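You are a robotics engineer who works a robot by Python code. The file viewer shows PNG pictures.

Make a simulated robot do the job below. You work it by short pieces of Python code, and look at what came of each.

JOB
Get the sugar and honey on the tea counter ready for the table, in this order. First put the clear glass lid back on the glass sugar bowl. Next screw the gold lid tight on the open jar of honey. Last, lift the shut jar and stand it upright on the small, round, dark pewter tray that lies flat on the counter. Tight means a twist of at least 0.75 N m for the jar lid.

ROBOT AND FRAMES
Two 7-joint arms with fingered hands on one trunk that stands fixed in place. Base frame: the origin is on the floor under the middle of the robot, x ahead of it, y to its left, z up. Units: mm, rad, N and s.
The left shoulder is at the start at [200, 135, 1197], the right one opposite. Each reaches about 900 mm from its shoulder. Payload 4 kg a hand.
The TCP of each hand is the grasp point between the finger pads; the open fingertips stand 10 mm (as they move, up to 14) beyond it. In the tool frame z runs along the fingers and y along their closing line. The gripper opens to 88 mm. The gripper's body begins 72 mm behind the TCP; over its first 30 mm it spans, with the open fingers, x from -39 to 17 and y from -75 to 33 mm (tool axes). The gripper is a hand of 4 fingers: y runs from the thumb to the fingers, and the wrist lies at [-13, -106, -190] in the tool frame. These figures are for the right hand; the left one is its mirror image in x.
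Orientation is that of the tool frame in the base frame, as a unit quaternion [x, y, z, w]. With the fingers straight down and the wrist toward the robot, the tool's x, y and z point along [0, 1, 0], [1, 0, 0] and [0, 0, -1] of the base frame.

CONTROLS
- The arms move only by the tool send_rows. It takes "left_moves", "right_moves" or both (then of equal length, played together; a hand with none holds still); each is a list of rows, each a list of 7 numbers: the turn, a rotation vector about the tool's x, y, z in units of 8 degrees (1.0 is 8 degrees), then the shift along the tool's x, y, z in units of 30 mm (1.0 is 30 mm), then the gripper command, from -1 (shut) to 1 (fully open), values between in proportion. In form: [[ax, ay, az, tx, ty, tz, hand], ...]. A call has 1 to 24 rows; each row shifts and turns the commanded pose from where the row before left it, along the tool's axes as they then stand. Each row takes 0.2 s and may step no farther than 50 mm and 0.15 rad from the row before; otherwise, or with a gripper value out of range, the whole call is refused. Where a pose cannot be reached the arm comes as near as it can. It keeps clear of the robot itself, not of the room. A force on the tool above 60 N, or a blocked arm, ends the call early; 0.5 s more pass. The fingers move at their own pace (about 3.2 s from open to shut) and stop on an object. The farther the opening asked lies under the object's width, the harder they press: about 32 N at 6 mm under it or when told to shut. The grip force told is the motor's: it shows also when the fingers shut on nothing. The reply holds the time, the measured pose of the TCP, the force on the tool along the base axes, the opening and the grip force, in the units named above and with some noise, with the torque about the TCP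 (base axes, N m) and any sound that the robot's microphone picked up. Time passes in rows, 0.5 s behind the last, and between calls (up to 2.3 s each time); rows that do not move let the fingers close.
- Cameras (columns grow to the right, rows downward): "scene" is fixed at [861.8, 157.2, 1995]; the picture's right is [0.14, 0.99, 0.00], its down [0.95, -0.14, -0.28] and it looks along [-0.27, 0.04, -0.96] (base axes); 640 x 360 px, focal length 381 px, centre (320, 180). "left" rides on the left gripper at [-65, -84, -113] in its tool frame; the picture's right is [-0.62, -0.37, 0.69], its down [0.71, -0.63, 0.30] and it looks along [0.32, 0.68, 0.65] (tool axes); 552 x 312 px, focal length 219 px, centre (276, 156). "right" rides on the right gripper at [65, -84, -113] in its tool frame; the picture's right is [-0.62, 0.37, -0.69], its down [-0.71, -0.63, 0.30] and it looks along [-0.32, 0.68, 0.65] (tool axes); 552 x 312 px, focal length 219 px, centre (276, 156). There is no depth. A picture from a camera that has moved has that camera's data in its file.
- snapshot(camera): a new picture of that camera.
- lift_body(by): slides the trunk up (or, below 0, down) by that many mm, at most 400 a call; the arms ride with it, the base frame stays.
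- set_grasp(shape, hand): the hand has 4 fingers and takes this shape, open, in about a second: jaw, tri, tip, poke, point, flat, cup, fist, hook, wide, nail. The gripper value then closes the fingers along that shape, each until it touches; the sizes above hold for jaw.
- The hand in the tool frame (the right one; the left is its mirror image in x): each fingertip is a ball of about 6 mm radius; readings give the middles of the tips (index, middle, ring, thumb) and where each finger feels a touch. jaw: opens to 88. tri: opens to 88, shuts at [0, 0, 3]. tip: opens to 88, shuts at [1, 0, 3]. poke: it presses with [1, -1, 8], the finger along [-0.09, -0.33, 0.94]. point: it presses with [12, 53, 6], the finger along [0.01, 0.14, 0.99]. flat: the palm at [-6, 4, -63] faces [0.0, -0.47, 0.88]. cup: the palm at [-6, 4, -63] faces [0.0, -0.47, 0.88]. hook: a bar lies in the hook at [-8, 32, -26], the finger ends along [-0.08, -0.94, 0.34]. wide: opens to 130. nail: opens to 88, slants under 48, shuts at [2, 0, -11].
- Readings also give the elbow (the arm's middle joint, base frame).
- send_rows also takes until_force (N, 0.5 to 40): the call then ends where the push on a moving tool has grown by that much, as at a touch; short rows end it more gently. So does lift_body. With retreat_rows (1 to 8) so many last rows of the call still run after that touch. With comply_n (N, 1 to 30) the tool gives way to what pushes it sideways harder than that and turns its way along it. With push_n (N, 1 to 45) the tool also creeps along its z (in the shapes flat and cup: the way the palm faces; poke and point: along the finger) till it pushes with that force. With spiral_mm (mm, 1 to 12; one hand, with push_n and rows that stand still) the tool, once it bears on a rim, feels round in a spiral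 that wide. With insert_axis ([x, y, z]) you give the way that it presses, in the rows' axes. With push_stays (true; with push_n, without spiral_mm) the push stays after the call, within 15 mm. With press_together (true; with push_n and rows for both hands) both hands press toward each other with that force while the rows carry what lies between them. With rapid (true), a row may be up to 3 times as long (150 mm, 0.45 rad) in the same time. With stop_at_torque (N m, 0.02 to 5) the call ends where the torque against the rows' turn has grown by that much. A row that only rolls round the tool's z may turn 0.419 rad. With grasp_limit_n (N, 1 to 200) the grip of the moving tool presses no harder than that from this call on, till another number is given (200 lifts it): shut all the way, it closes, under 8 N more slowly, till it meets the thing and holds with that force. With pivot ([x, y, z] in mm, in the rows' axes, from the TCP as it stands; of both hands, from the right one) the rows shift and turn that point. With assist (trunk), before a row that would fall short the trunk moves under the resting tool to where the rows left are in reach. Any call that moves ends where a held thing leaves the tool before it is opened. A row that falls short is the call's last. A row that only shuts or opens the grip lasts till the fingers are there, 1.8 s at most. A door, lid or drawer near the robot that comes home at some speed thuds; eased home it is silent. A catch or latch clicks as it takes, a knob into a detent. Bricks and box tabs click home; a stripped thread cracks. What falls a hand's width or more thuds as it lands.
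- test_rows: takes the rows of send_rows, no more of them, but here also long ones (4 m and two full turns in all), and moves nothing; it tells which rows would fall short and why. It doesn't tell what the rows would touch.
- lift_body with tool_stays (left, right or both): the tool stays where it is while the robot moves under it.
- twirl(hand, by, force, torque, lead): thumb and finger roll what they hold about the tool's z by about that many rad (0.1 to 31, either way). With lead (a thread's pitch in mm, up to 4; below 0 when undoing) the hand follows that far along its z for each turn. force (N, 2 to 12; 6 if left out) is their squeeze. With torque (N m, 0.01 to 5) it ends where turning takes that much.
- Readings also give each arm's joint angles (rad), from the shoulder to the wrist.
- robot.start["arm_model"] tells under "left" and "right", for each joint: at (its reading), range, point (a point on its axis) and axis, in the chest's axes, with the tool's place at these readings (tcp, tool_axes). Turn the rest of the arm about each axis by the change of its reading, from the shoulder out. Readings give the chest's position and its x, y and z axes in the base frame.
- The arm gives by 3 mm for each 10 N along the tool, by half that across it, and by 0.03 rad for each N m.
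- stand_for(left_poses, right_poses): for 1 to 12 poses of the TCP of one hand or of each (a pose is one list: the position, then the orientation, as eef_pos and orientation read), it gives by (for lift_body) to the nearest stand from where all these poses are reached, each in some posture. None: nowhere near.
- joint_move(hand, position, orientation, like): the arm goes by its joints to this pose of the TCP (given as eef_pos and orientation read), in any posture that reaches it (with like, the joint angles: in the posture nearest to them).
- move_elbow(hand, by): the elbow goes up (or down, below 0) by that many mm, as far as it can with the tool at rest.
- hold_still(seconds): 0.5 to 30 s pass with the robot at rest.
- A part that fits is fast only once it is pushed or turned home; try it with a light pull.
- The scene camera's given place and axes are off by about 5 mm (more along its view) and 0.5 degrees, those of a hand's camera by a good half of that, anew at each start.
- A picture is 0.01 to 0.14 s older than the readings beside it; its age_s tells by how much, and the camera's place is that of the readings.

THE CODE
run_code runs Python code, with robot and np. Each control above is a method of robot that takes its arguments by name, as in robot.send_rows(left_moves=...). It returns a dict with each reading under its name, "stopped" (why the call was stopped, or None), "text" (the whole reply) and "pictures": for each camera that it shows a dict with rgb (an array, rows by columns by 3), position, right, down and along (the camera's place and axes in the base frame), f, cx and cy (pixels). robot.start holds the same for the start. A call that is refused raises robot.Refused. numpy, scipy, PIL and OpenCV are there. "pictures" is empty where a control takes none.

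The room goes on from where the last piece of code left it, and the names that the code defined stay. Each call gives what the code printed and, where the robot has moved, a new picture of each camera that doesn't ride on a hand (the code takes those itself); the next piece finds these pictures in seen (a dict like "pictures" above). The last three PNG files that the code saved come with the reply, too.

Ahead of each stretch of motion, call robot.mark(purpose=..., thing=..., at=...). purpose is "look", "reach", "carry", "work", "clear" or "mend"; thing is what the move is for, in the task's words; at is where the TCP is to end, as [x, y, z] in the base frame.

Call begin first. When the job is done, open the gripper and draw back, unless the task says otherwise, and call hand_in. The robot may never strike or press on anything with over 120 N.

Request:
begin()

```text
The code runs in /workdir/runs/start0.
t: 0.0
left_eef_pos: [492.8, 375.5, 1279.1]
left_orientation: [0.707, 0.707, 0.0, -0.001]
left_contact_force: [0.5, 0.1, 0.0]
left_ft_torque: [-0.01, -0.01, -0.01]
left_gripper_width: 87.6
left_gripper_force: 0.1
left_shape: jaw
left_fingertips: [[-5.1, 48.7, 2.2], [9.0, 49.6, 3.4], [23.0, 50.5, 0.2], [0.3, -49.9, 0.4]]
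left_joint angles: [0.792, -0.089, -0.136, 2.056, 0.663, 0.873, -1.29]
left_elbow: [200.3, 140.9, 1559.0]
right_eef_pos: [504.9, -110.3, 1299.2]
right_orientation: [0.707, 0.707, 0.0, -0.001]
right_contact_force: [0.0, 0.1, -0.2]
right_ft_torque: [0.0, 0.01, 0.01]
right_gripper_width: 87.6
right_gripper_force: 0.0
right_shape: jaw
right_fingertips: [[5.3, 48.7, 2.5], [-8.6, 50.2, 2.9], [-23.4, 50.2, -0.4], [-0.2, -50.1, 1.0]]
right_joint angles: [0.108, -0.445, 0.108, 2.281, 0.072, 0.66, -0.037]
right_elbow: [77.1, -118.6, 1537.4]
trunk travel left (down, up): [-652.0, 118.0]
chest position: [200.5, 0.7, 1196.5]
chest axes: [[1.0, 0.0, -0.0009], [0.0, 1.0, -0.0002], [0.0009, 0.0002, 1.0]]
at 0 s; pictures: scene
```

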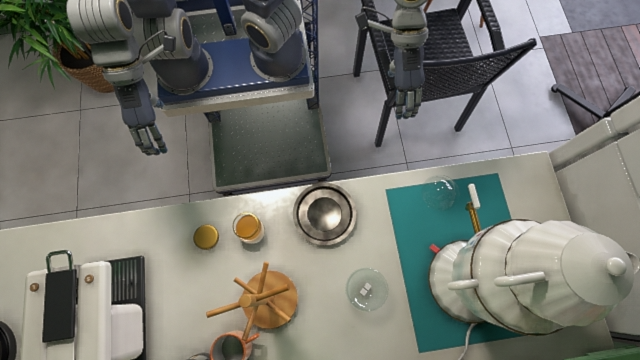

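```python
import numpy as np, json
from PIL import Image
print({k:(v if k not in('pictures',) else list(v)) for k,v in robot.start.items() if k!='text'})
def save(p,name,scale=2,box=None):
    im=Image.fromarray(np.asarray(p['rgb']).astype(np.uint8))
    if box: im=im.crop(box)
    im=im.resize((im.width*scale,im.height*scale),Image.LANCZOS); im.save(name)
S=robot.snapshot(camera='scene')['pictures']['scene']
print({k:v for k,v in S.items() if k!='rgb'})
L=robot.snapshot(camera='left')['pictures']['left']
R=robot.snapshot(camera='right')['pictures']['right']
for p in (L,R): print({k:v for k,v in p.items() if k!='rgb'})
save(S,'s.png',4,(160,150,520,360)); save(L,'l.png'); save(R,'r.png')
```

```text
{'stopped': None, 't': 0.0, 'left_eef_pos': [492.8, 375.5, 1279.1], 'left_orientation': [0.707, 0.707, 0.0, -0.001], 'left_contact_force': [0.5, 0.1, 0.0], 'left_ft_torque': [-0.01, -0.01, -0.01], 'left_gripper_width': 87.6, 'left_gripper_force': 0.1, 'left_shape': 'jaw', 'left_fingertips': [[-5.1, 48.7, 2.2], [9.0, 49.6, 3.4], [23.0, 50.5, 0.2], [0.3, -49.9, 0.4]], 'left_joint angles': [0.792, -0.089, -0.136, 2.056, 0.663, 0.873, -1.29], 'left_elbow': [200.3, 140.9, 1559.0], 'right_eef_pos': [504.9, -110.3, 1299.2], 'right_orientation': [0.707, 0.707, 0.0, -0.001], 'right_contact_force': [0.0, 0.1, -0.2], 'right_ft_torque': [0.0, 0.01, 0.01], 'right_gripper_width': 87.6, 'right_gripper_force': 0.0, 'right_shape': 'jaw', 'right_fingertips': [[5.3, 48.7, 2.5], [-8.6, 50.2, 2.9], [-23.4, 50.2, -0.4], [-0.2, -50.1, 1.0]], 'right_joint angles': [0.108, -0.445, 0.108, 2.281, 0.072, 0.66, -0.037], 'right_elbow': [77.1, -118.6, 1537.4], 'trunk travel left (down, up)': [-652.0, 118.0], 'chest position': [200.5, 0.7, 1196.5], 'chest axes': [[1.0, 0.0, -0.0009], [0.0, 1.0, -0.0002], [0.0009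, 0.0002, 1.0]], 'pictures': ['scene', 'right', 'left'], 'arm_model': {'left': {'at': [0.79203, -0.08954, -0.13648, 2.05565, 0.6641, 0.87214, -1.28962], 'range': [[-2.16421, 2.16421], [-1.46608, 2.05949], [-2.56563, 2.56563], [0.03491, 2.56563], [-2.86234, 2.86234], [-2.00713, 2.00713], [-3.00197, 3.00197]], 'point': [[-1.0, 134.8, -149.5], [-1.1, 134.8, 0.5], [-8.0, 127.9, 108.2], [-2.0, 141.3, 362.7], [63.2, 228.3, 357.5], [184.2, 388.1, 273.7], [226.4, 388.2, 217.9]], 'axis': [[-0.0009, -0.0002, 1.0], [-0.7118, 0.7024, -0.0005], [0.0637, 0.0638, -0.9959], [-0.8004, 0.5994, -0.0128], [-0.5571, -0.7357, 0.3852], [-0.7668, 0.2776, -0.5788], [-0.6025, -0.0002, 0.7981]], 'slides': [False, False, False, False, False, False, False], 'tcp': [290.3, 375.6, 84.0], 'tool_axes': [[0.0, 1.0, 0.0002], [1.0, 0.0, 0.0008], [0.0008, 0.0002, -1.0]]}, 'right': {'at': [0.10856, -0.44523, 0.10856, 2.28045, 0.07121, 0.65904, -0.03665], 'range': [[-2.16421, 2.16421], [-1.46608, 2.05949], [-2.56563, 2.56563], [0.03491, 2.56563], [-2.86234, 2.86234], [-2.00713, 2.00713], [-3.00197, 3.00197]], 'point': [[-1.0, -135.2, -149.6], [-1.1, -135.2, 0.4], [-47.5, -130.2, 98.0], [-122.3, -118.0, 341.4], [-13.9, -118.8, 350.3], [195.8, -123.6, 293.3], [238.0, -123.6, 237.4]], 'axis': [[0.0009, 0.0002, -1.0], [0.1083, 0.9941, 0.0003], [-0.429, 0.0465, 0.9021], [0.0106, 0.9989, -0.0465], [0.9647, -0.0224, -0.2623], [0.0293, 0.9993, 0.0223], [0.6025, 0.0001, -0.7981]], 'slides': [False, False, False, False, False, False, False], 'tcp': [301.9, -111.0, 103.6], 'tool_axes': [[0.0, 1.0, 0.0002], [1.0, 0.0, 0.0009], [0.0009, 0.0002, -1.0]]}}}
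{'position': array([ 861.8,  157.2, 1995. ]), 'right': array([0.1436, 0.9896, 0.    ]), 'down': array([ 0.951 , -0.1379, -0.2769]), 'along': array([-0.274 ,  0.0397, -0.9609]), 'f': 381.4, 'cx': 320.0, 'cy': 180.0, 'age_s': 0.101}
{'position': array([ 408. ,  310.9, 1393.5]), 'right': array([-0.3675, -0.6193, -0.6938]), 'down': array([-0.631 ,  0.7141, -0.3032]), 'along': array([ 0.6832,  0.3264, -0.6532]), 'f': 219.2, 'cx': 276.0, 'cy': 156.0, 'age_s': 0.093}
{'position': array([ 421.3,  -45.7, 1413.8]), 'right': array([ 0.369 , -0.6199,  0.6925]), 'down': array([-0.6299, -0.7147, -0.3039]), 'along': array([ 0.6833, -0.3241, -0.6543]), 'f': 219.2, 'cx': 276.0, 'cy': 156.0, 'age_s': 0.097}
at 0 s; pictures: s.png, l.png, r.png
```

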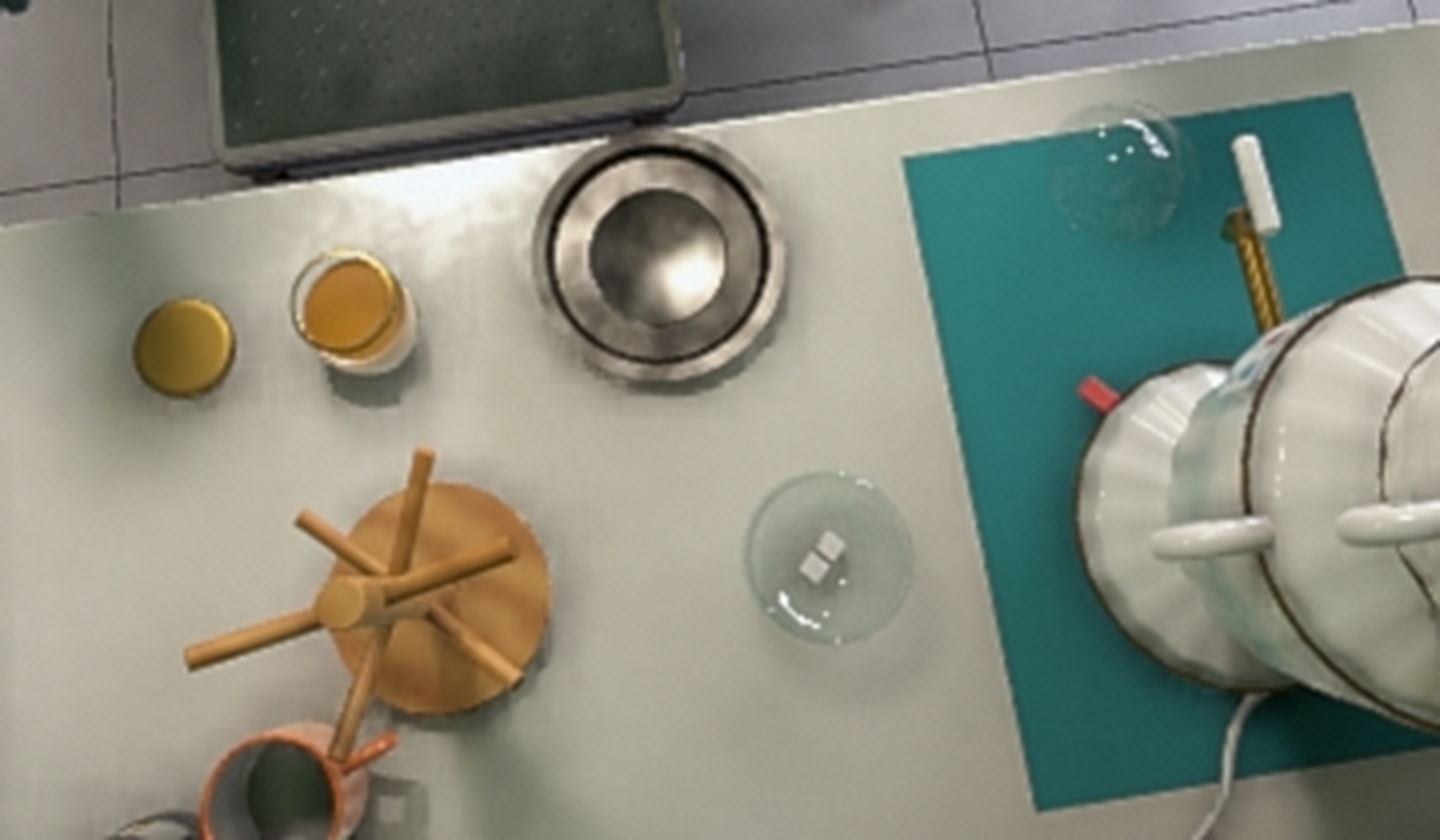

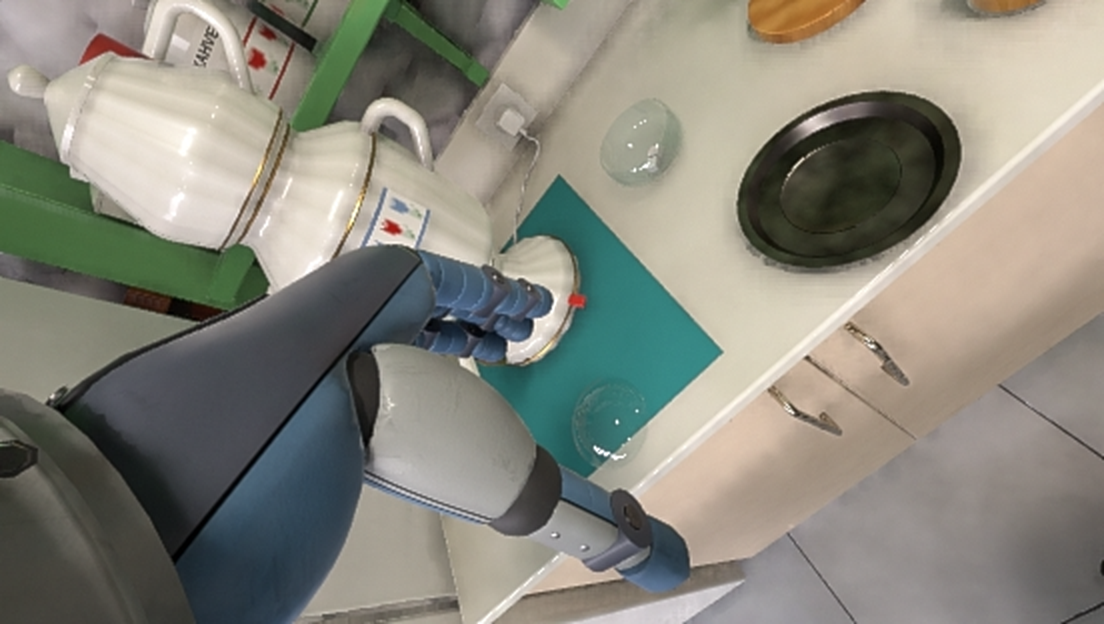

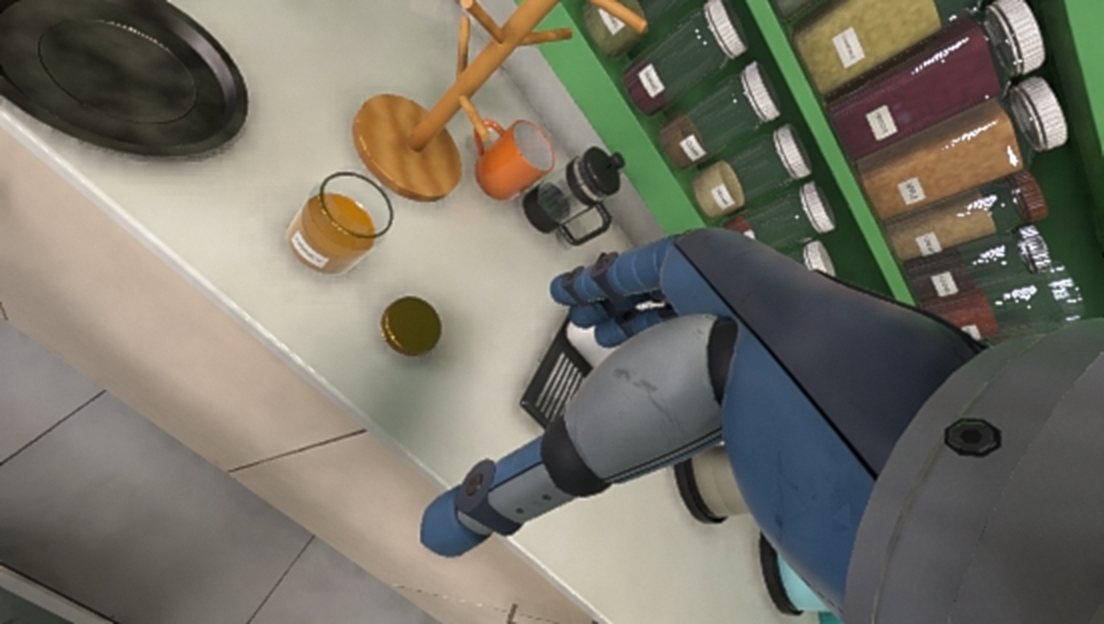

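```python
def snap(cam,n=6):
    ps=[robot.snapshot(camera=cam)['pictures'][cam] for _ in range(n)]
    p=dict(ps[-1]); p['rgb']=np.mean([np.asarray(q['rgb'],float) for q in ps],0)
    for k in('position','right','down','along'): p[k]=np.mean([q[k] for q in ps],0)
    return p
def ray(p,u,v):
    d=np.array(p['along'])+(u-p['cx'])/p['f']*np.array(p['right'])+(v-p['cy'])/p['f']*np.array(p['down'])
    return np.array(p['position'],float),d/np.linalg.norm(d)
def onz(p,u,v,z):
    o,d=ray(p,u,v); return o+d*(z-o[2])/d[2]
def tri(*obs):
    A=np.zeros((3,3));b=np.zeros(3);rs=[]
    for p,u,v in obs:
        o,d=ray(p,u,v);M=np.eye(3)-np.outer(d,d);A+=M;b+=M@o;rs.append((o,M))
    x=np.linalg.solve(A,b); return x.round(1),[round(np.linalg.norm(M@(x-o)),1) for o,M in rs]
def proj(p,X):
    d=np.asarray(X,float)-p['position']; z=d@p['along']
    return np.stack([p['cx']+p['f']*(d@p['right'])/z,p['cy']+p['f']*(d@p['down'])/z],-1)
S=snap('scene',8);L=snap('left',8);R=snap('right',8)
S0,L0,R0=S,L,R
print(tri((S,385.75,189.25),(L,361,175.5)),tri((S,419,352.75),(L,279.5,87.5)))
print('tray',tri((S,324.7,214.2),(L,420.5,93),(R,59,35)))
print('gold',tri((S,206,236.5),(R,206,162)))
print('jar top',tri((S,246,225),(R,178,102.5)))
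save(S,'s.png',10,(410,160,490,230)); save(L,'l.png',10,(270,175,350,245)); save(L,'r.png',12,(285,35,355,105))
```

```text
(array([622.8, 376.6, 972.5]), [np.float64(0.7), np.float64(0.7)]) (array([1043.3,  377.4,  979.5]), [np.float64(1.3), np.float64(1.3)])
tray (array([664.4, 199. , 982.5]), [np.float64(5.4), np.float64(6.9), np.float64(6.0)])
gold (array([ 685. , -117.9,  989.8]), [np.float64(2.3), np.float64(2.3)])
jar top (array([ 684. ,    1.9, 1067.1]), [np.float64(2.2), np.float64(2.2)])
at 0 s; pictures: s.png, l.png, r.png
```

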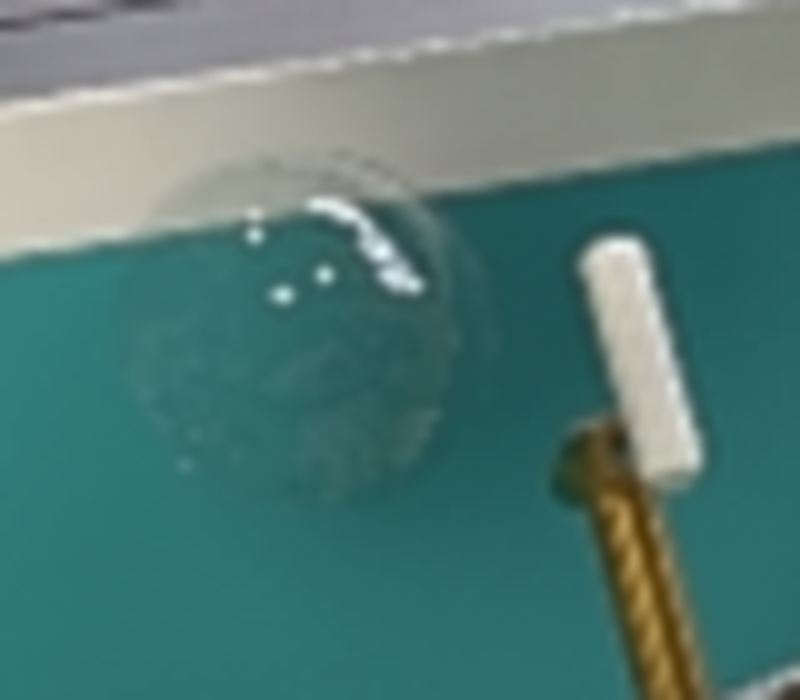

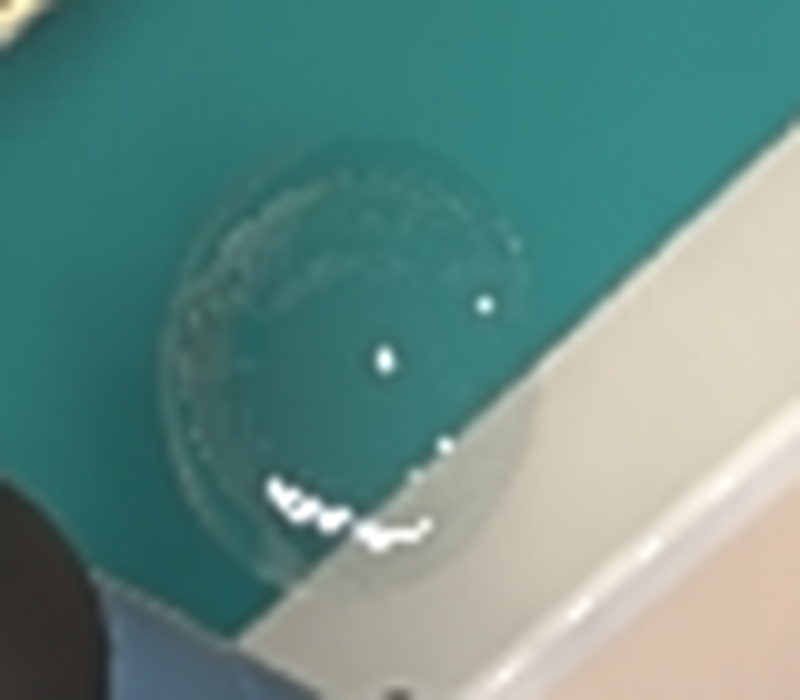

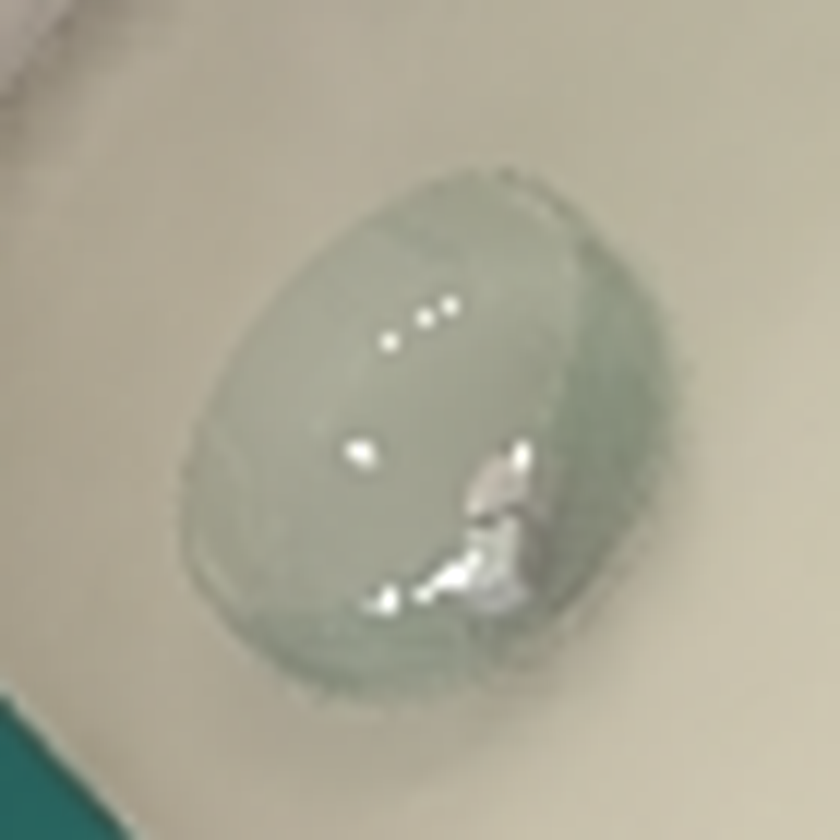

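```python
import cv2
S=snap('scene',30);L=snap('left',30)
S0,L0=S,L
def enh(p,name,box,scale=10,sig=4,gain=6):
    a=np.asarray(p['rgb'],float)
    g=np.log(a+15)
    med=np.stack([cv2.medianBlur(np.clip(a[...,i],0,255).astype(np.uint8),2*sig*2+1) for i in range(3)],-1).astype(float)
    d=(g-np.log(med+15)).mean(-1)
    im=np.clip(128+d*gain*200,0,255).astype(np.uint8)
    im=Image.fromarray(im).crop(box); im.resize((im.width*scale,im.height*scale),Image.BICUBIC).save(name)
enh(S,'s.png',(410,160,490,230),sig=6);enh(L,'l.png',(270,175,350,245),sig=6); save(S,'r.png',12,(335,255,405,325))
print(tri((S,440.5,193),(L,305,212)),tri((S,367.3,289.7),(L,318,69)))
```

```text
(array([653.2, 528.6, 967.4]), [np.float64(3.1), np.float64(3.1)]) (array([ 877.8,  270.3, 1031.3]), [np.float64(0.6), np.float64(0.6)])
at 0 s; pictures: s.png, l.png, r.png
```

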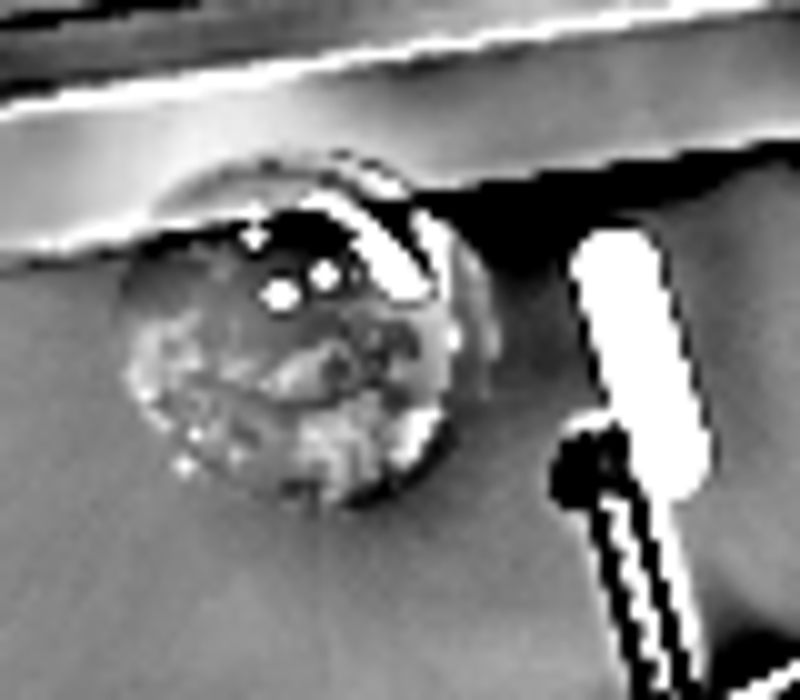

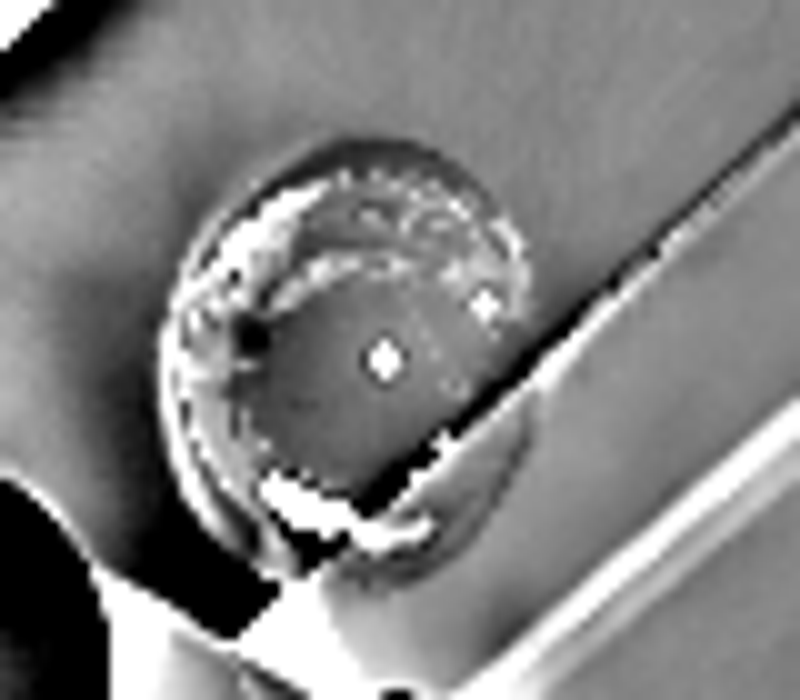

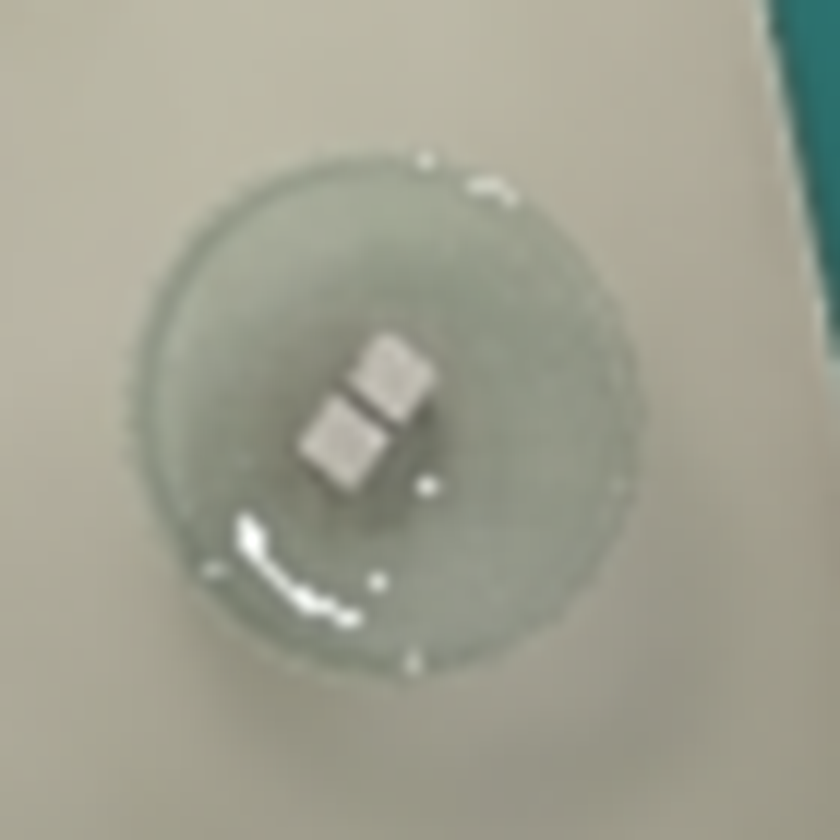

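```python
print('mat', onz(S,498,173,975),onz(S,385.75,189.25,975))
print('red', tri((S,432.5,246.5),(L,291,150.5)))
print('knob top',tri((S,616,267),(L,12,39)))
print('handle low',tri((S,449,286),(L,197,50)))
print('handle up',tri((S,494,281),(L,90,-2)))
print('base edge',onz(S,429,280,980),onz(S,462,240,980),onz(S,472,323,980))
for z in (1050,1100,1150,1200):
    print(z,onz(S,471.5,185,z).round(),onz(S,477,207,z).round(),onz(S,469,206,z).round(),onz(S,478,232,z).round())
print('tree base',tri((S,270,299),(R,204,73.5)))
for z in (1200,1250,1300,1350): print(z,onz(S,245.5,300,z).round(),onz(S,266,263,z).round())
print('edge',onz(S,160,207,975),onz(S,520,155,975))
save(S,'s.png',3,(320,130,640,360)); save(R0,'r.png',5,(100,0,350,200))
```

```text
mat [622.29363575 695.12717883 975.        ] [623.37488045 375.35785881 975.        ]
red (array([796.4, 463.3, 993.8]), [np.float64(1.0), np.float64(1.0)])
knob top (array([ 886.3,  533.5, 1503.8]), [np.float64(3.6), np.float64(3.6)])
handle low (array([ 888. ,  393.4, 1282.2]), [np.float64(5.2), np.float64(5.2)])
handle up (array([ 882.8,  411.8, 1439.9]), [np.float64(10.0), np.float64(10.0)])
base edge [877.89055784 438.43451287 980.        ] [790.12655784 547.7015653  980.        ] [995.06394128 521.72731647 980.        ]
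1050 [ 661.  579. 1050.] [ 720.  579. 1050.] [ 714.  559. 1050.] [ 782.  565. 1050.]
1100 [ 672.  557. 1100.] [ 727.  556. 1100.] [ 722.  538. 1100.] [ 786.  543. 1100.]
1150 [ 683.  535. 1150.] [ 735.  534. 1150.] [ 730.  517. 1150.] [ 790.  522. 1150.]
1200 [ 693.  512. 1200.] [ 742.  512. 1200.] [ 738.  495. 1200.] [ 794.  500. 1200.]
tree base (array([864.5,  33. , 989.7]), [np.float64(3.6), np.float64(3.6)])
1200 [ 860.    8. 1200.] [ 794.   56. 1200.]
1250 [ 860.   17. 1250.] [ 798.   62. 1250.]
1300 [ 860.   27. 1300.] [ 802.   68. 1300.]
1350 [ 860.   36. 1350.] [ 807.   75. 1350.]
edge [ 584.12949114 -243.52373469  975.        ] [579.3758492  771.38494293 975.        ]
at 0 s; pictures: s.png, r.png
```

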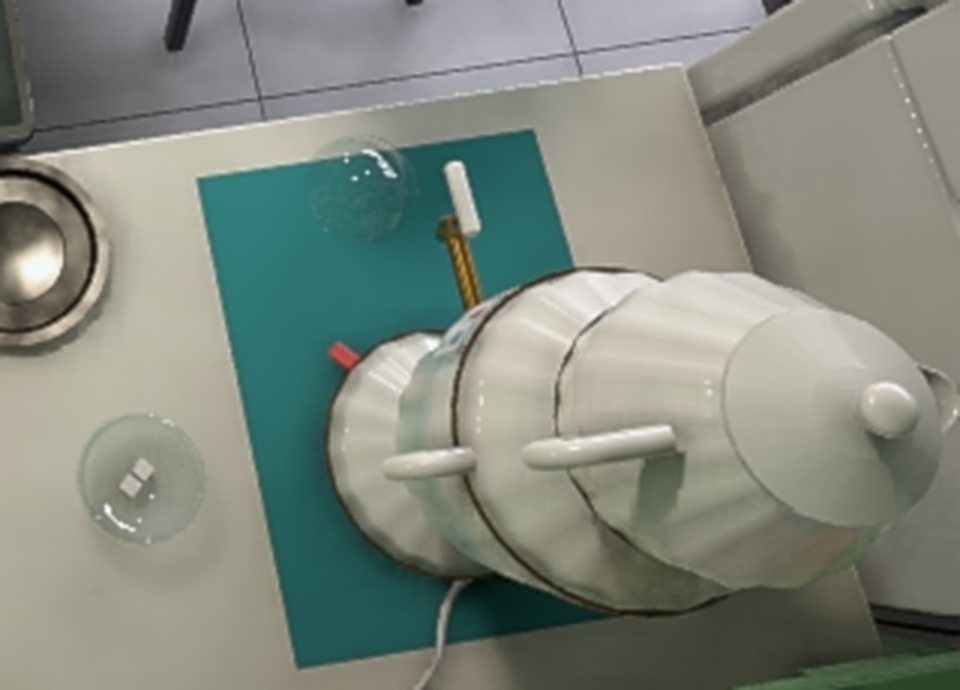

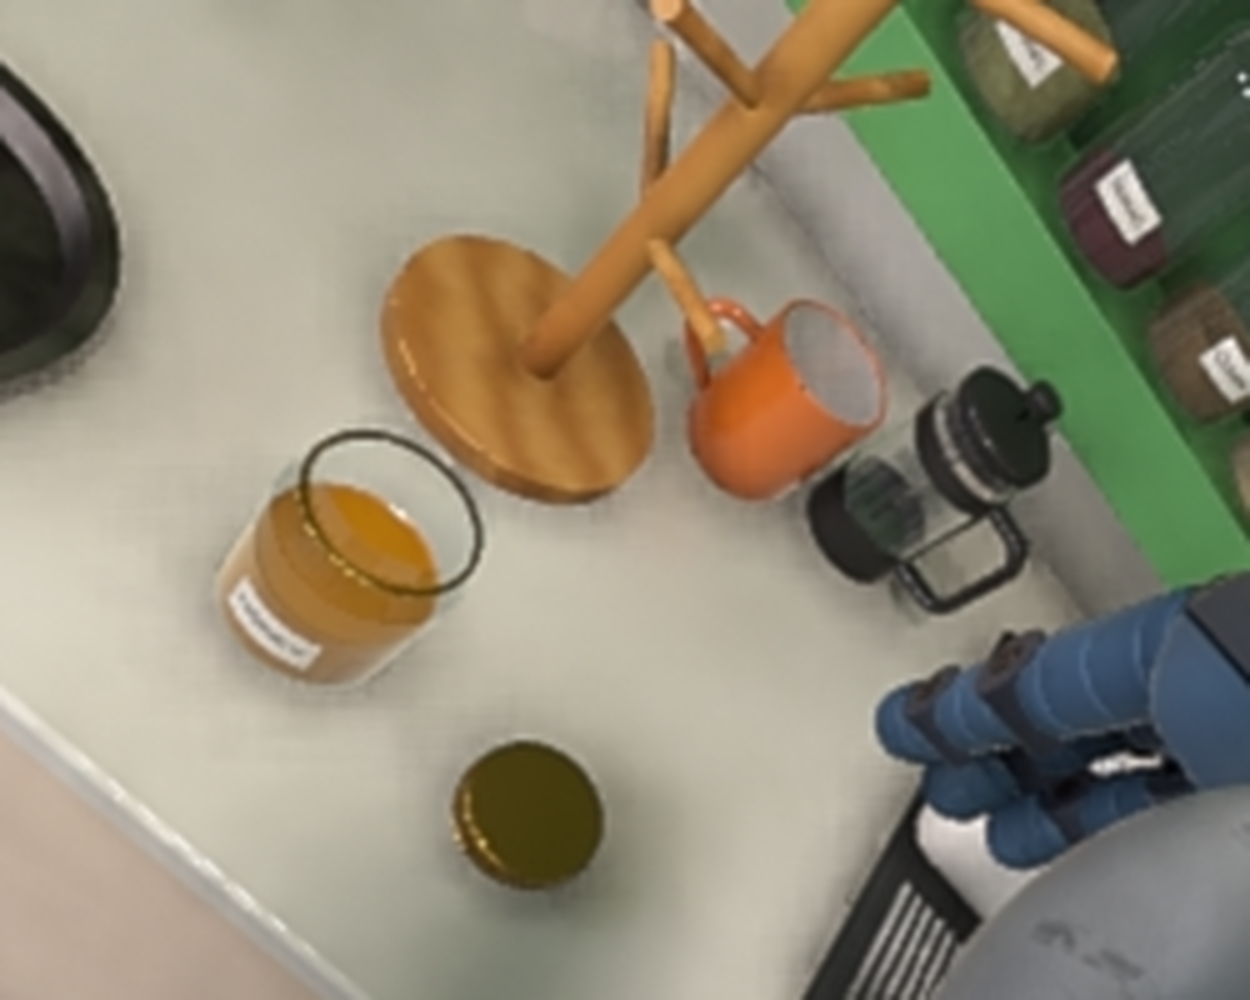

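```python
from scipy.spatial.transform import Rotation as Ro, Slerp
from scipy.interpolate import CubicSpline, PchipInterpolator
RD=np.array([[0,1,0],[1,0,0],[0,0,-1.]]).T
def Rz(d): return Ro.from_euler('z',d,degrees=True).as_matrix()
def down(yaw): return Rz(yaw)@RD
last=robot.snapshot(camera='scene')
def state():
    global last
    last=robot.snapshot(camera='scene'); return last
def pose(h,n=4):
    rs=[state() for _ in range(n)]
    return np.mean([r[h+'_eef_pos'] for r in rs],0),Ro.from_quat([r[h+'_orientation'] for r in rs]).mean().as_matrix()
def rows_from(poses,grips):
    rows=[]
    for (p0,R0_),(p1,R1),g in zip(poses[:-1],poses[1:],grips):
        rv=Ro.from_matrix(R0_.T@R1).as_rotvec()/np.radians(8); t=R0_.T@(p1-p0)/30
        rows.append([float(x) for x in (*rv,*t,g)])
    return rows
def path(way,step=40,rstep=0.13,n=None,blend=25):
    # way: list of (p,R); corner-rounded, eased
    P=np.array([w[0] for w in way],float); Rs=Ro.from_matrix([w[1] for w in way])
    d=[max(np.linalg.norm(P[i+1]-P[i])/step,(Rs[i].inv()*Rs[i+1]).magnitude()/rstep,1e-3) for i in range(len(P)-1)]
    s=np.r_[0,np.cumsum(d)]; T=s[-1]
    if n is None: n=int(np.ceil(T+1.2))
    w=np.ones(n)
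    if n>=4: w[0]=w[-1]=0.5; w[1]=w[-2]=0.9
    u=np.r_[0,np.cumsum(w)]/w.sum()*T; u[-1]=T
    sl=Slerp(s,Rs); out=[]
    f=lambda x:np.array([np.interp(x,s,P[:,k]) for k in range(3)])
    for x in u:
        b=min(blend/step,x,T-x)
        out.append((np.mean([f(x+e) for e in np.linspace(-b,b,9)],0),sl(min(max(x,0),T)).as_matrix()))
    return out
def brief(r,h):
    Rm=Ro.from_quat(r[h+'_orientation']).as_matrix()
    print(h,'t',r['t'],'stop',r['stopped'],'pos',r[h+'_eef_pos'],'y',Rm[:,1].round(3),'z',Rm[:,2].round(3),'F',r[h+'_contact_force'],'T',r[h+'_ft_torque'],'w',r[h+'_gripper_width'],'gf',r[h+'_gripper_force'],'q',r[h+'_joint angles'])
def plan(h,way,g,**k):
    ps=path([pose(h)]+[(np.array(p,float),Rm) for p,Rm in way],**k)
    gs=g if hasattr(g,'__len__') else [g]*(len(ps)-1)
    return rows_from(ps,gs)
print(last.keys())
rows=plan('left',[([595,480,1095],down(60))],1)
print(len(rows)); print(robot.test_rows(left_moves=rows)['text'])
ps=[pose('left'),(np.array([595,480,1095.]),down(60)),(np.array([653,528,990.]),down(70)),(np.array([640,400,1080.]),down(40)),(np.array([878,270,1080.]),down(10))]
print(robot.test_rows(left_moves=rows_from(ps,[1]*4))['text'])
```

```text
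dict_keys(['stopped', 'text', 'taken', 'pictures'])
Traceback (most recent call last):
  File "code5", line 43, in <module>
    rows=plan('left',[([595,480,1095],down(60))],1)
  File "code5", line 39, in plan
    ps=path([pose(h)]+[(np.array(p,float),Rm) for p,Rm in way],**k)
             ~~~~^^^
  File "code5", line 13, in pose
    return np.mean([r[h+'_eef_pos'] for r in rs],0),Ro.from_quat([r[h+'_orientation'] for r in rs]).mean().as_matrix()
                    ~^^^^^^^^^^^^^^
KeyError: 'left_eef_pos'
at 0 s; pictures: none, as the robot has not moved
```

```python
print(last['text'],last['taken'])
last=robot.start
def pose(h):
    return np.array(last[h+'_eef_pos'],float),Ro.from_quat(last[h+'_orientation']).as_matrix()
def do(f,**k):
    global last
    r=f(**k)
    last={**last,**r}
    return r
rows=plan('left',[([595,480,1095],down(60))],1)
print(len(rows)); print(robot.test_rows(left_moves=rows))
ps=[pose('left'),(np.array([595,480,1095.]),down(60)),(np.array([653,528,990.]),down(70)),(np.array([640,400,1080.]),down(40)),(np.array([878,270,1080.]),down(10))]
print(robot.test_rows(left_moves=rows_from(ps,[1]*4))['text'])
```

```text
taken 
10
{'stopped': None, 'text': 'every row is in reach\nleft fingertips at the last pose, as now bent (base frame): [[623.0, 520.0, 1094.0], [611.0, 528.0, 1093.0], [599.0, 535.0, 1096.0], [569.0, 437.0, 1095.0]]', 'every row is in reach': '', 'left fingertips at the last pose, as now bent (base frame)': [[623.0, 520.0, 1094.0], [611.0, 528.0, 1093.0], [599.0, 535.0, 1096.0], [569.0, 437.0, 1095.0]], 'pictures': {}}
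every row is in reach
left fingertips at the last pose, as now bent (base frame): [[926.0, 274.0, 1080.0], [925.0, 288.0, 1079.0], [922.0, 301.0, 1082.0], [828.0, 261.0, 1081.0]]
at 0 s; pictures: scene
```

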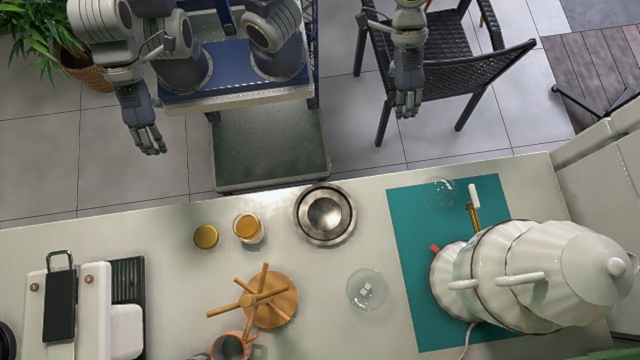

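```python
robot.mark(purpose='reach',thing='clear glass lid',at=[595,480,1095])
r=do(robot.send_rows,left_moves=rows); brief(r,'left'); print(r['text'])
L1=snap('left',20); save(L1,'l.png',2)
save(L1,'l2.png',7,(275,90,405,220)); enh(L1,'l3.png',(275,90,405,220),7,sig=6,gain=5)
```

```text
left t 3.2 stop None pos [594.2, 481.2, 1095.2] y [ 0.502  0.865 -0.003] z [ 0.003 -0.005 -1.   ] F [0.8, 0.7, 0.4] T [0.04, 0.03, 0.01] w 87.6 gf 0.1 q [0.19, 0.503, -0.604, 2.011, 0.459, 0.105, -0.042]
t: 3.2
left_eef_pos: [594.2, 481.2, 1095.2]
left_orientation: [0.26, 0.966, -0.002, 0.002]
left_contact_force: [0.8, 0.7, 0.4]
left_ft_torque: [0.04, 0.03, 0.01]
left_gripper_width: 87.6
left_gripper_force: 0.1
left_shape: jaw
left_fingertips: [[-5.1, 48.7, 2.2], [9.0, 49.6, 3.4], [23.0, 50.5, 0.2], [0.3, -49.9, 0.4]]
left_joint angles: [0.19, 0.503, -0.604, 2.011, 0.459, 0.105, -0.042]
left_elbow: [391.9, 194.4, 1498.6]
right_eef_pos: [505.4, -109.9, 1299.4]
right_orientation: [0.707, 0.707, 0.0, -0.001]
right_contact_force: [-0.5, -0.5, -0.3]
right_ft_torque: [-0.02, 0.0, -0.02]
right_gripper_width: 87.7
right_gripper_force: 0.0
right_shape: jaw
right_fingertips: [[5.3, 48.7, 2.5], [-8.6, 50.2, 2.9], [-23.4, 50.2, -0.4], [-0.2, -50.1, 1.0]]
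right_joint angles: [0.108, -0.443, 0.11, 2.278, 0.072, 0.661, -0.035]
right_elbow: [82.2, -116.3, 1538.8]
left joints allow a turn about the tool's z of: [3.84, -3.142]
trunk travel left (down, up): [-652.0, 118.0]
chest position: [200.8, 0.7, 1196.5]
chest axes: [[1.0, 0.0, -0.0011], [0.0, 1.0, -0.0002], [0.0011, 0.0002, 1.0]]
at 3 s; pictures: scene, l.png, l2.png, l3.png
```

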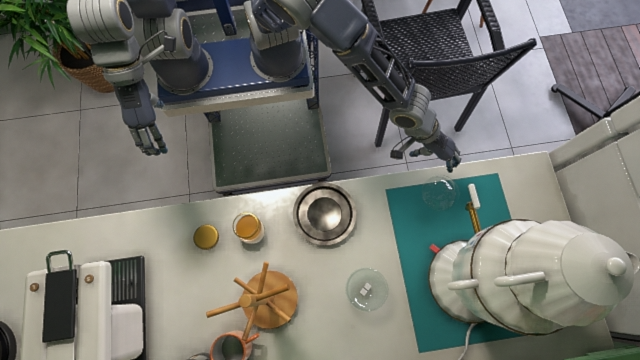

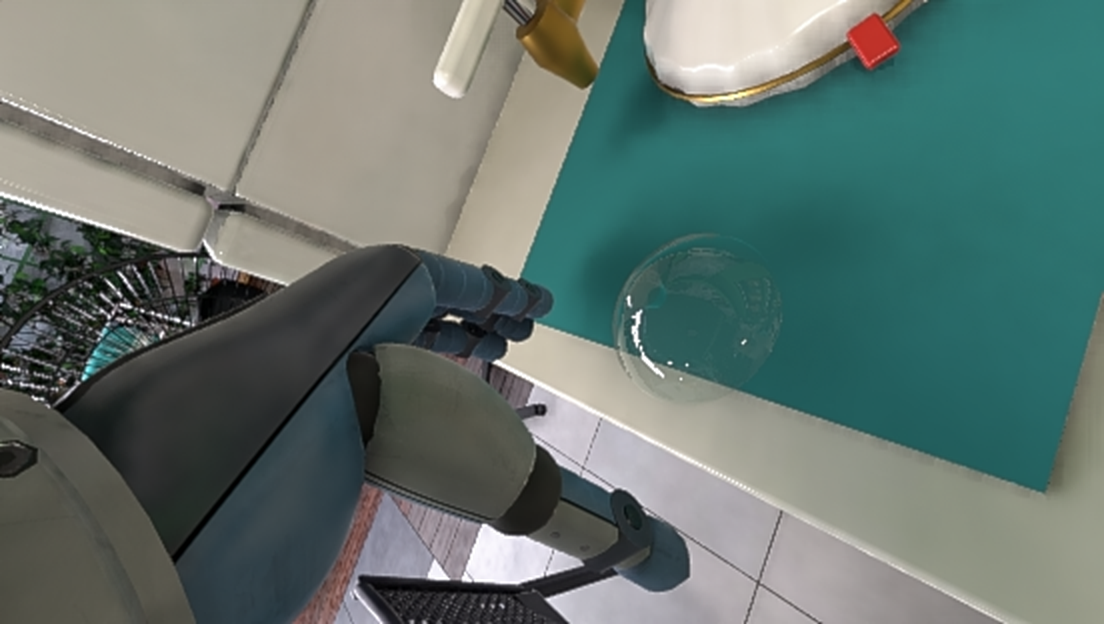

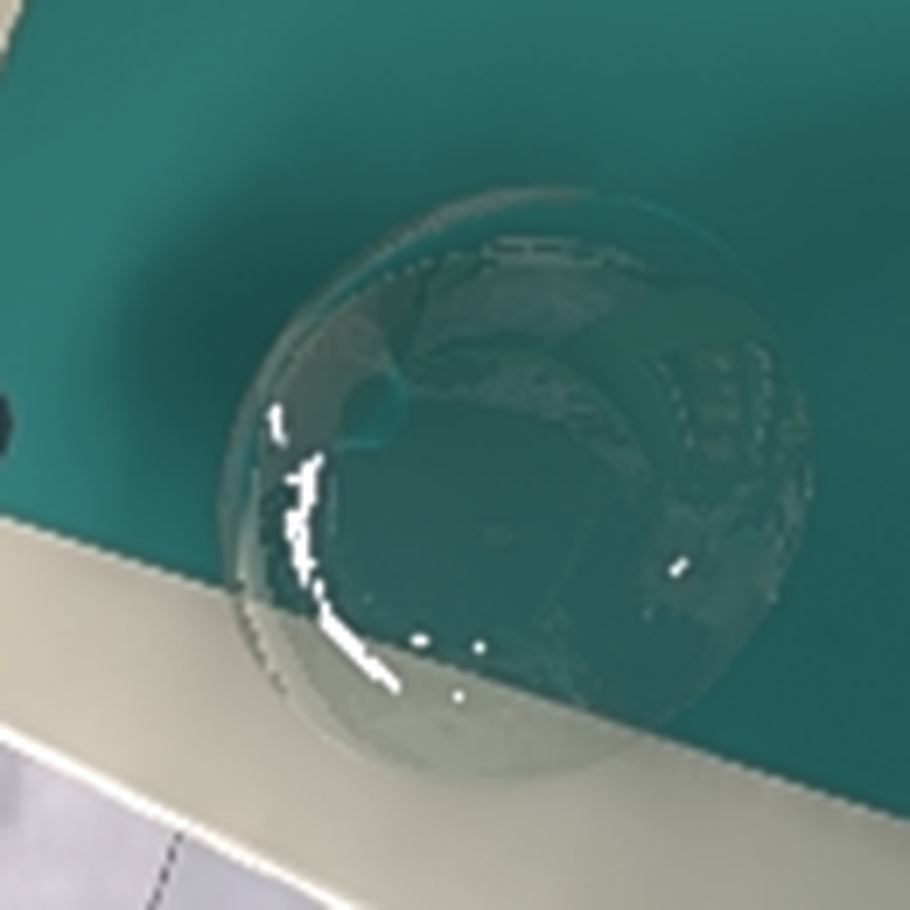

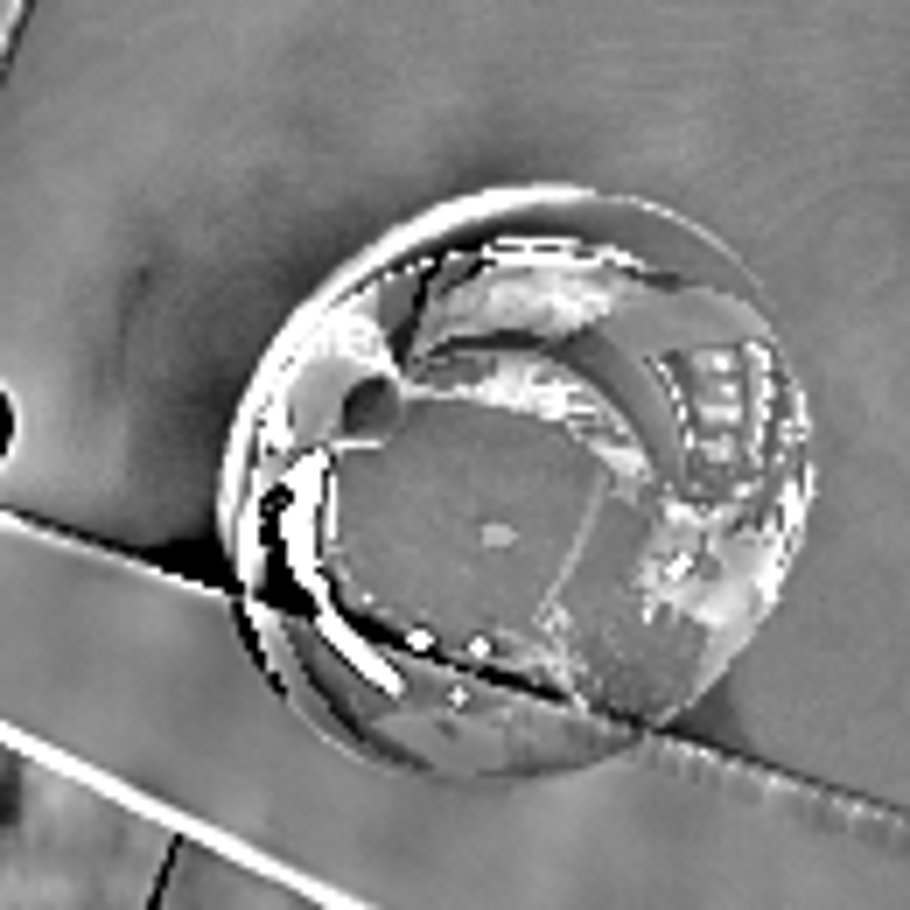

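```python
from scipy.optimize import least_squares
from PIL import ImageDraw
print('mat corner',tri((L0,361,175.5),(L1,523.5,246)),tri((S0,385.75,189.25),(L1,523.5,246)))
print('apex',tri((L0,295,208.5),(L1,327.9,148.6)))
print('tap',tri((S0,471.5,185),(L1,226,42)), tri((S0,468,208),(L1,293,38)))
print('red',tri((L0,288.5,150.5),(L1,437,20.5)))
sil1=np.array([(218,510),(228,440),(255,370),(300,305),(350,262),(420,215),(480,192),(540,184),(600,192),(660,210),(720,248),(770,310),(800,390),(814,470),(803,540),(778,600),(735,660),(690,708),(640,742),(560,772),(480,782),(400,775),(330,740),(280,692),(243,620),(225,560)])/7+(275,90)
sil0=np.array([(158,380),(170,300),(200,235),(250,180),(310,145),(370,135),(440,155),(500,205),(530,270),(541,360),(530,450),(500,520),(450,570),(380,595),(290,583),(230,550),(185,490),(163,430)])/10+(270,175)
silS=np.array([(290,148),(220,165),(160,210),(120,290),(125,380),(180,465),(250,500),(330,512),(400,490),(450,450),(490,395),(502,340),(485,270),(440,215),(400,178),(350,155)])/10+(410,160)
def circ(P):
    A=np.c_[2*P[:,:2],np.ones(len(P))]; s=np.linalg.lstsq(A,(P[:,:2]**2).sum(1),rcond=None)[0]
    r=np.sqrt(s[2]+s[0]**2+s[1]**2); return s[:2].round(1),round(r,1),round(np.std(np.linalg.norm(P[:,:2]-s[:2],axis=1)),2)
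import matplotlib; matplotlib.use('Agg')
```

```text
mat corner (array([617.7, 372.6, 985.1]), [np.float64(3.0), np.float64(3.0)]) (array([621.5, 372.2, 976.8]), [np.float64(3.5), np.float64(3.5)])
apex (array([ 652.2,  527.4, 1009.5]), [np.float64(0.2), np.float64(0.2)])
tap (array([ 682.9,  532.6, 1156.8]), [np.float64(1.4), np.float64(1.4)]) (array([ 726. ,  534.3, 1102.6]), [np.float64(1.1), np.float64(1.1)])
red (array([912.4, 512.9, 882.8]), [np.float64(1.5), np.float64(1.5)])
Traceback (most recent call last):
  File "code8", line 14, in <module>
    import matplotlib; matplotlib.use('Agg')
    ^^^^^^^^^^^^^^^^^
ModuleNotFoundError: No module named 'matplotlib'
at 3 s; pictures: none, as the robot has not moved
```

```python
from scipy.spatial import ConvexHull
th=np.linspace(0,2*np.pi,90,endpoint=False)
def ring(c,r,z): return np.c_[c[0]+r*np.cos(th),c[1]+r*np.sin(th),np.full(len(th),z)]
def hull_res(p,pts,sil):
    H=ConvexHull(proj(p,pts)); return (sil@H.equations[:,:2].T+H.equations[:,2]).max(1)
def dome(x):
    cx,cy,r,h,z0=x[:5]
    return np.vstack([ring((cx,cy),r*np.cos(a),z0+h*np.sin(a)) for a in np.linspace(0,1.55,20)])
def overlay(p,name,box,scale,curves,pts=None):
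    im=Image.fromarray(np.clip(p['rgb'],0,255).astype(np.uint8)).crop(box); im=im.resize((im.width*scale,im.height*scale),Image.BICUBIC)
    d=ImageDraw.Draw(im)
    for c in curves:
        for u,v in (proj(p,c)-box[:2])*scale: d.ellipse((u-1,v-1,u+1,v+1),fill=(255,0,0))
    if pts is not None:
        for u,v in (np.array(pts)-box[:2])*scale: d.ellipse((u-2,v-2,u+2,v+2),fill=(0,0,255))
    im.save(name)
for nm,obs in (('L1',[(L1,sil1)]),('L0',[(L0,sil0)]),('S',[(S0,silS)])):
    f=least_squares(lambda x:np.concatenate([hull_res(p,dome([*x,975]),s) for p,s in obs]),[653,528,48,30],diff_step=1e-4)
    print(nm,f.x.round(1),np.std(f.fun).round(2))
obs=[(L1,sil1),(L0,sil0),(S0,silS)]
f=least_squares(lambda x:np.concatenate([hull_res(p,dome(x),s) for p,s in obs]),[653,528,48,30,975],diff_step=1e-4)
print(f.x.round(1),f.fun.round(1))
f=least_squares(lambda x:np.concatenate([hull_res(p,dome(x),s) for p,s in obs[:2]]),[653,528,48,30,975],diff_step=1e-4)
print(f.x.round(1),f.fun.round(1))
x=f.x
cur=[ring(x[:2],x[2],x[4]),np.array([[x[0],x[1],z] for z in np.arange(x[4],x[4]+60,5)])]
overlay(L1,'a.png',(275,90,405,220),7,cur,sil1);overlay(L0,'b.png',(270,175,350,245),10,cur,sil0);overlay(S0,'c.png',(410,160,490,230),10,cur,silS)
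```

```text
L1 [651.7 524.4  53.5  30.7] 0.43
L0 [650.2 526.7  52.2  32.9] 0.24
S [656.1 521.5  50.8  47.8] 0.31
[652.4 525.8  53.4  35.  971.5] [ 0.4  0.1  0.  -0.1 -0.5  0.2  0.8  1.   0.6  0.6  0.4 -0.5 -0.9  0.3
  0.6  0.6  0.3  0.6  0.5  0.1  0.1  1.1  1.2  0.9 -0.1 -0.   0.3 -0.1
 -0.4 -0.8 -0.8 -0.9 -1.4 -1.3 -1.5 -1.5 -0.8 -0.   0.2  0.1  0.3  0.8
  0.7  0.6 -1.5 -1.4 -1.1 -0.3  0.6  1.   0.4  0.2 -0.5 -1.  -0.7 -0.6
 -1.2 -2.1 -1.7 -1.6]
[652.3 526.5  54.1  30.5 972.3] [ 0.   0.   0.  -0.  -0.5  0.2  0.6  0.7  0.3  0.3  0.1 -0.5 -0.8  0.5
  0.9  0.9  0.5  0.7  0.5 -0.1 -0.3  0.4  0.4  0.1 -0.7 -0.5  0.4  0.
 -0.3 -0.7 -0.8 -0.9 -1.4 -1.2 -1.4 -1.4 -0.8 -0.1 -0.  -0.4 -0.3  0.3
  0.4  0.5]
at 3 s; pictures: a.png, b.png, c.png
```

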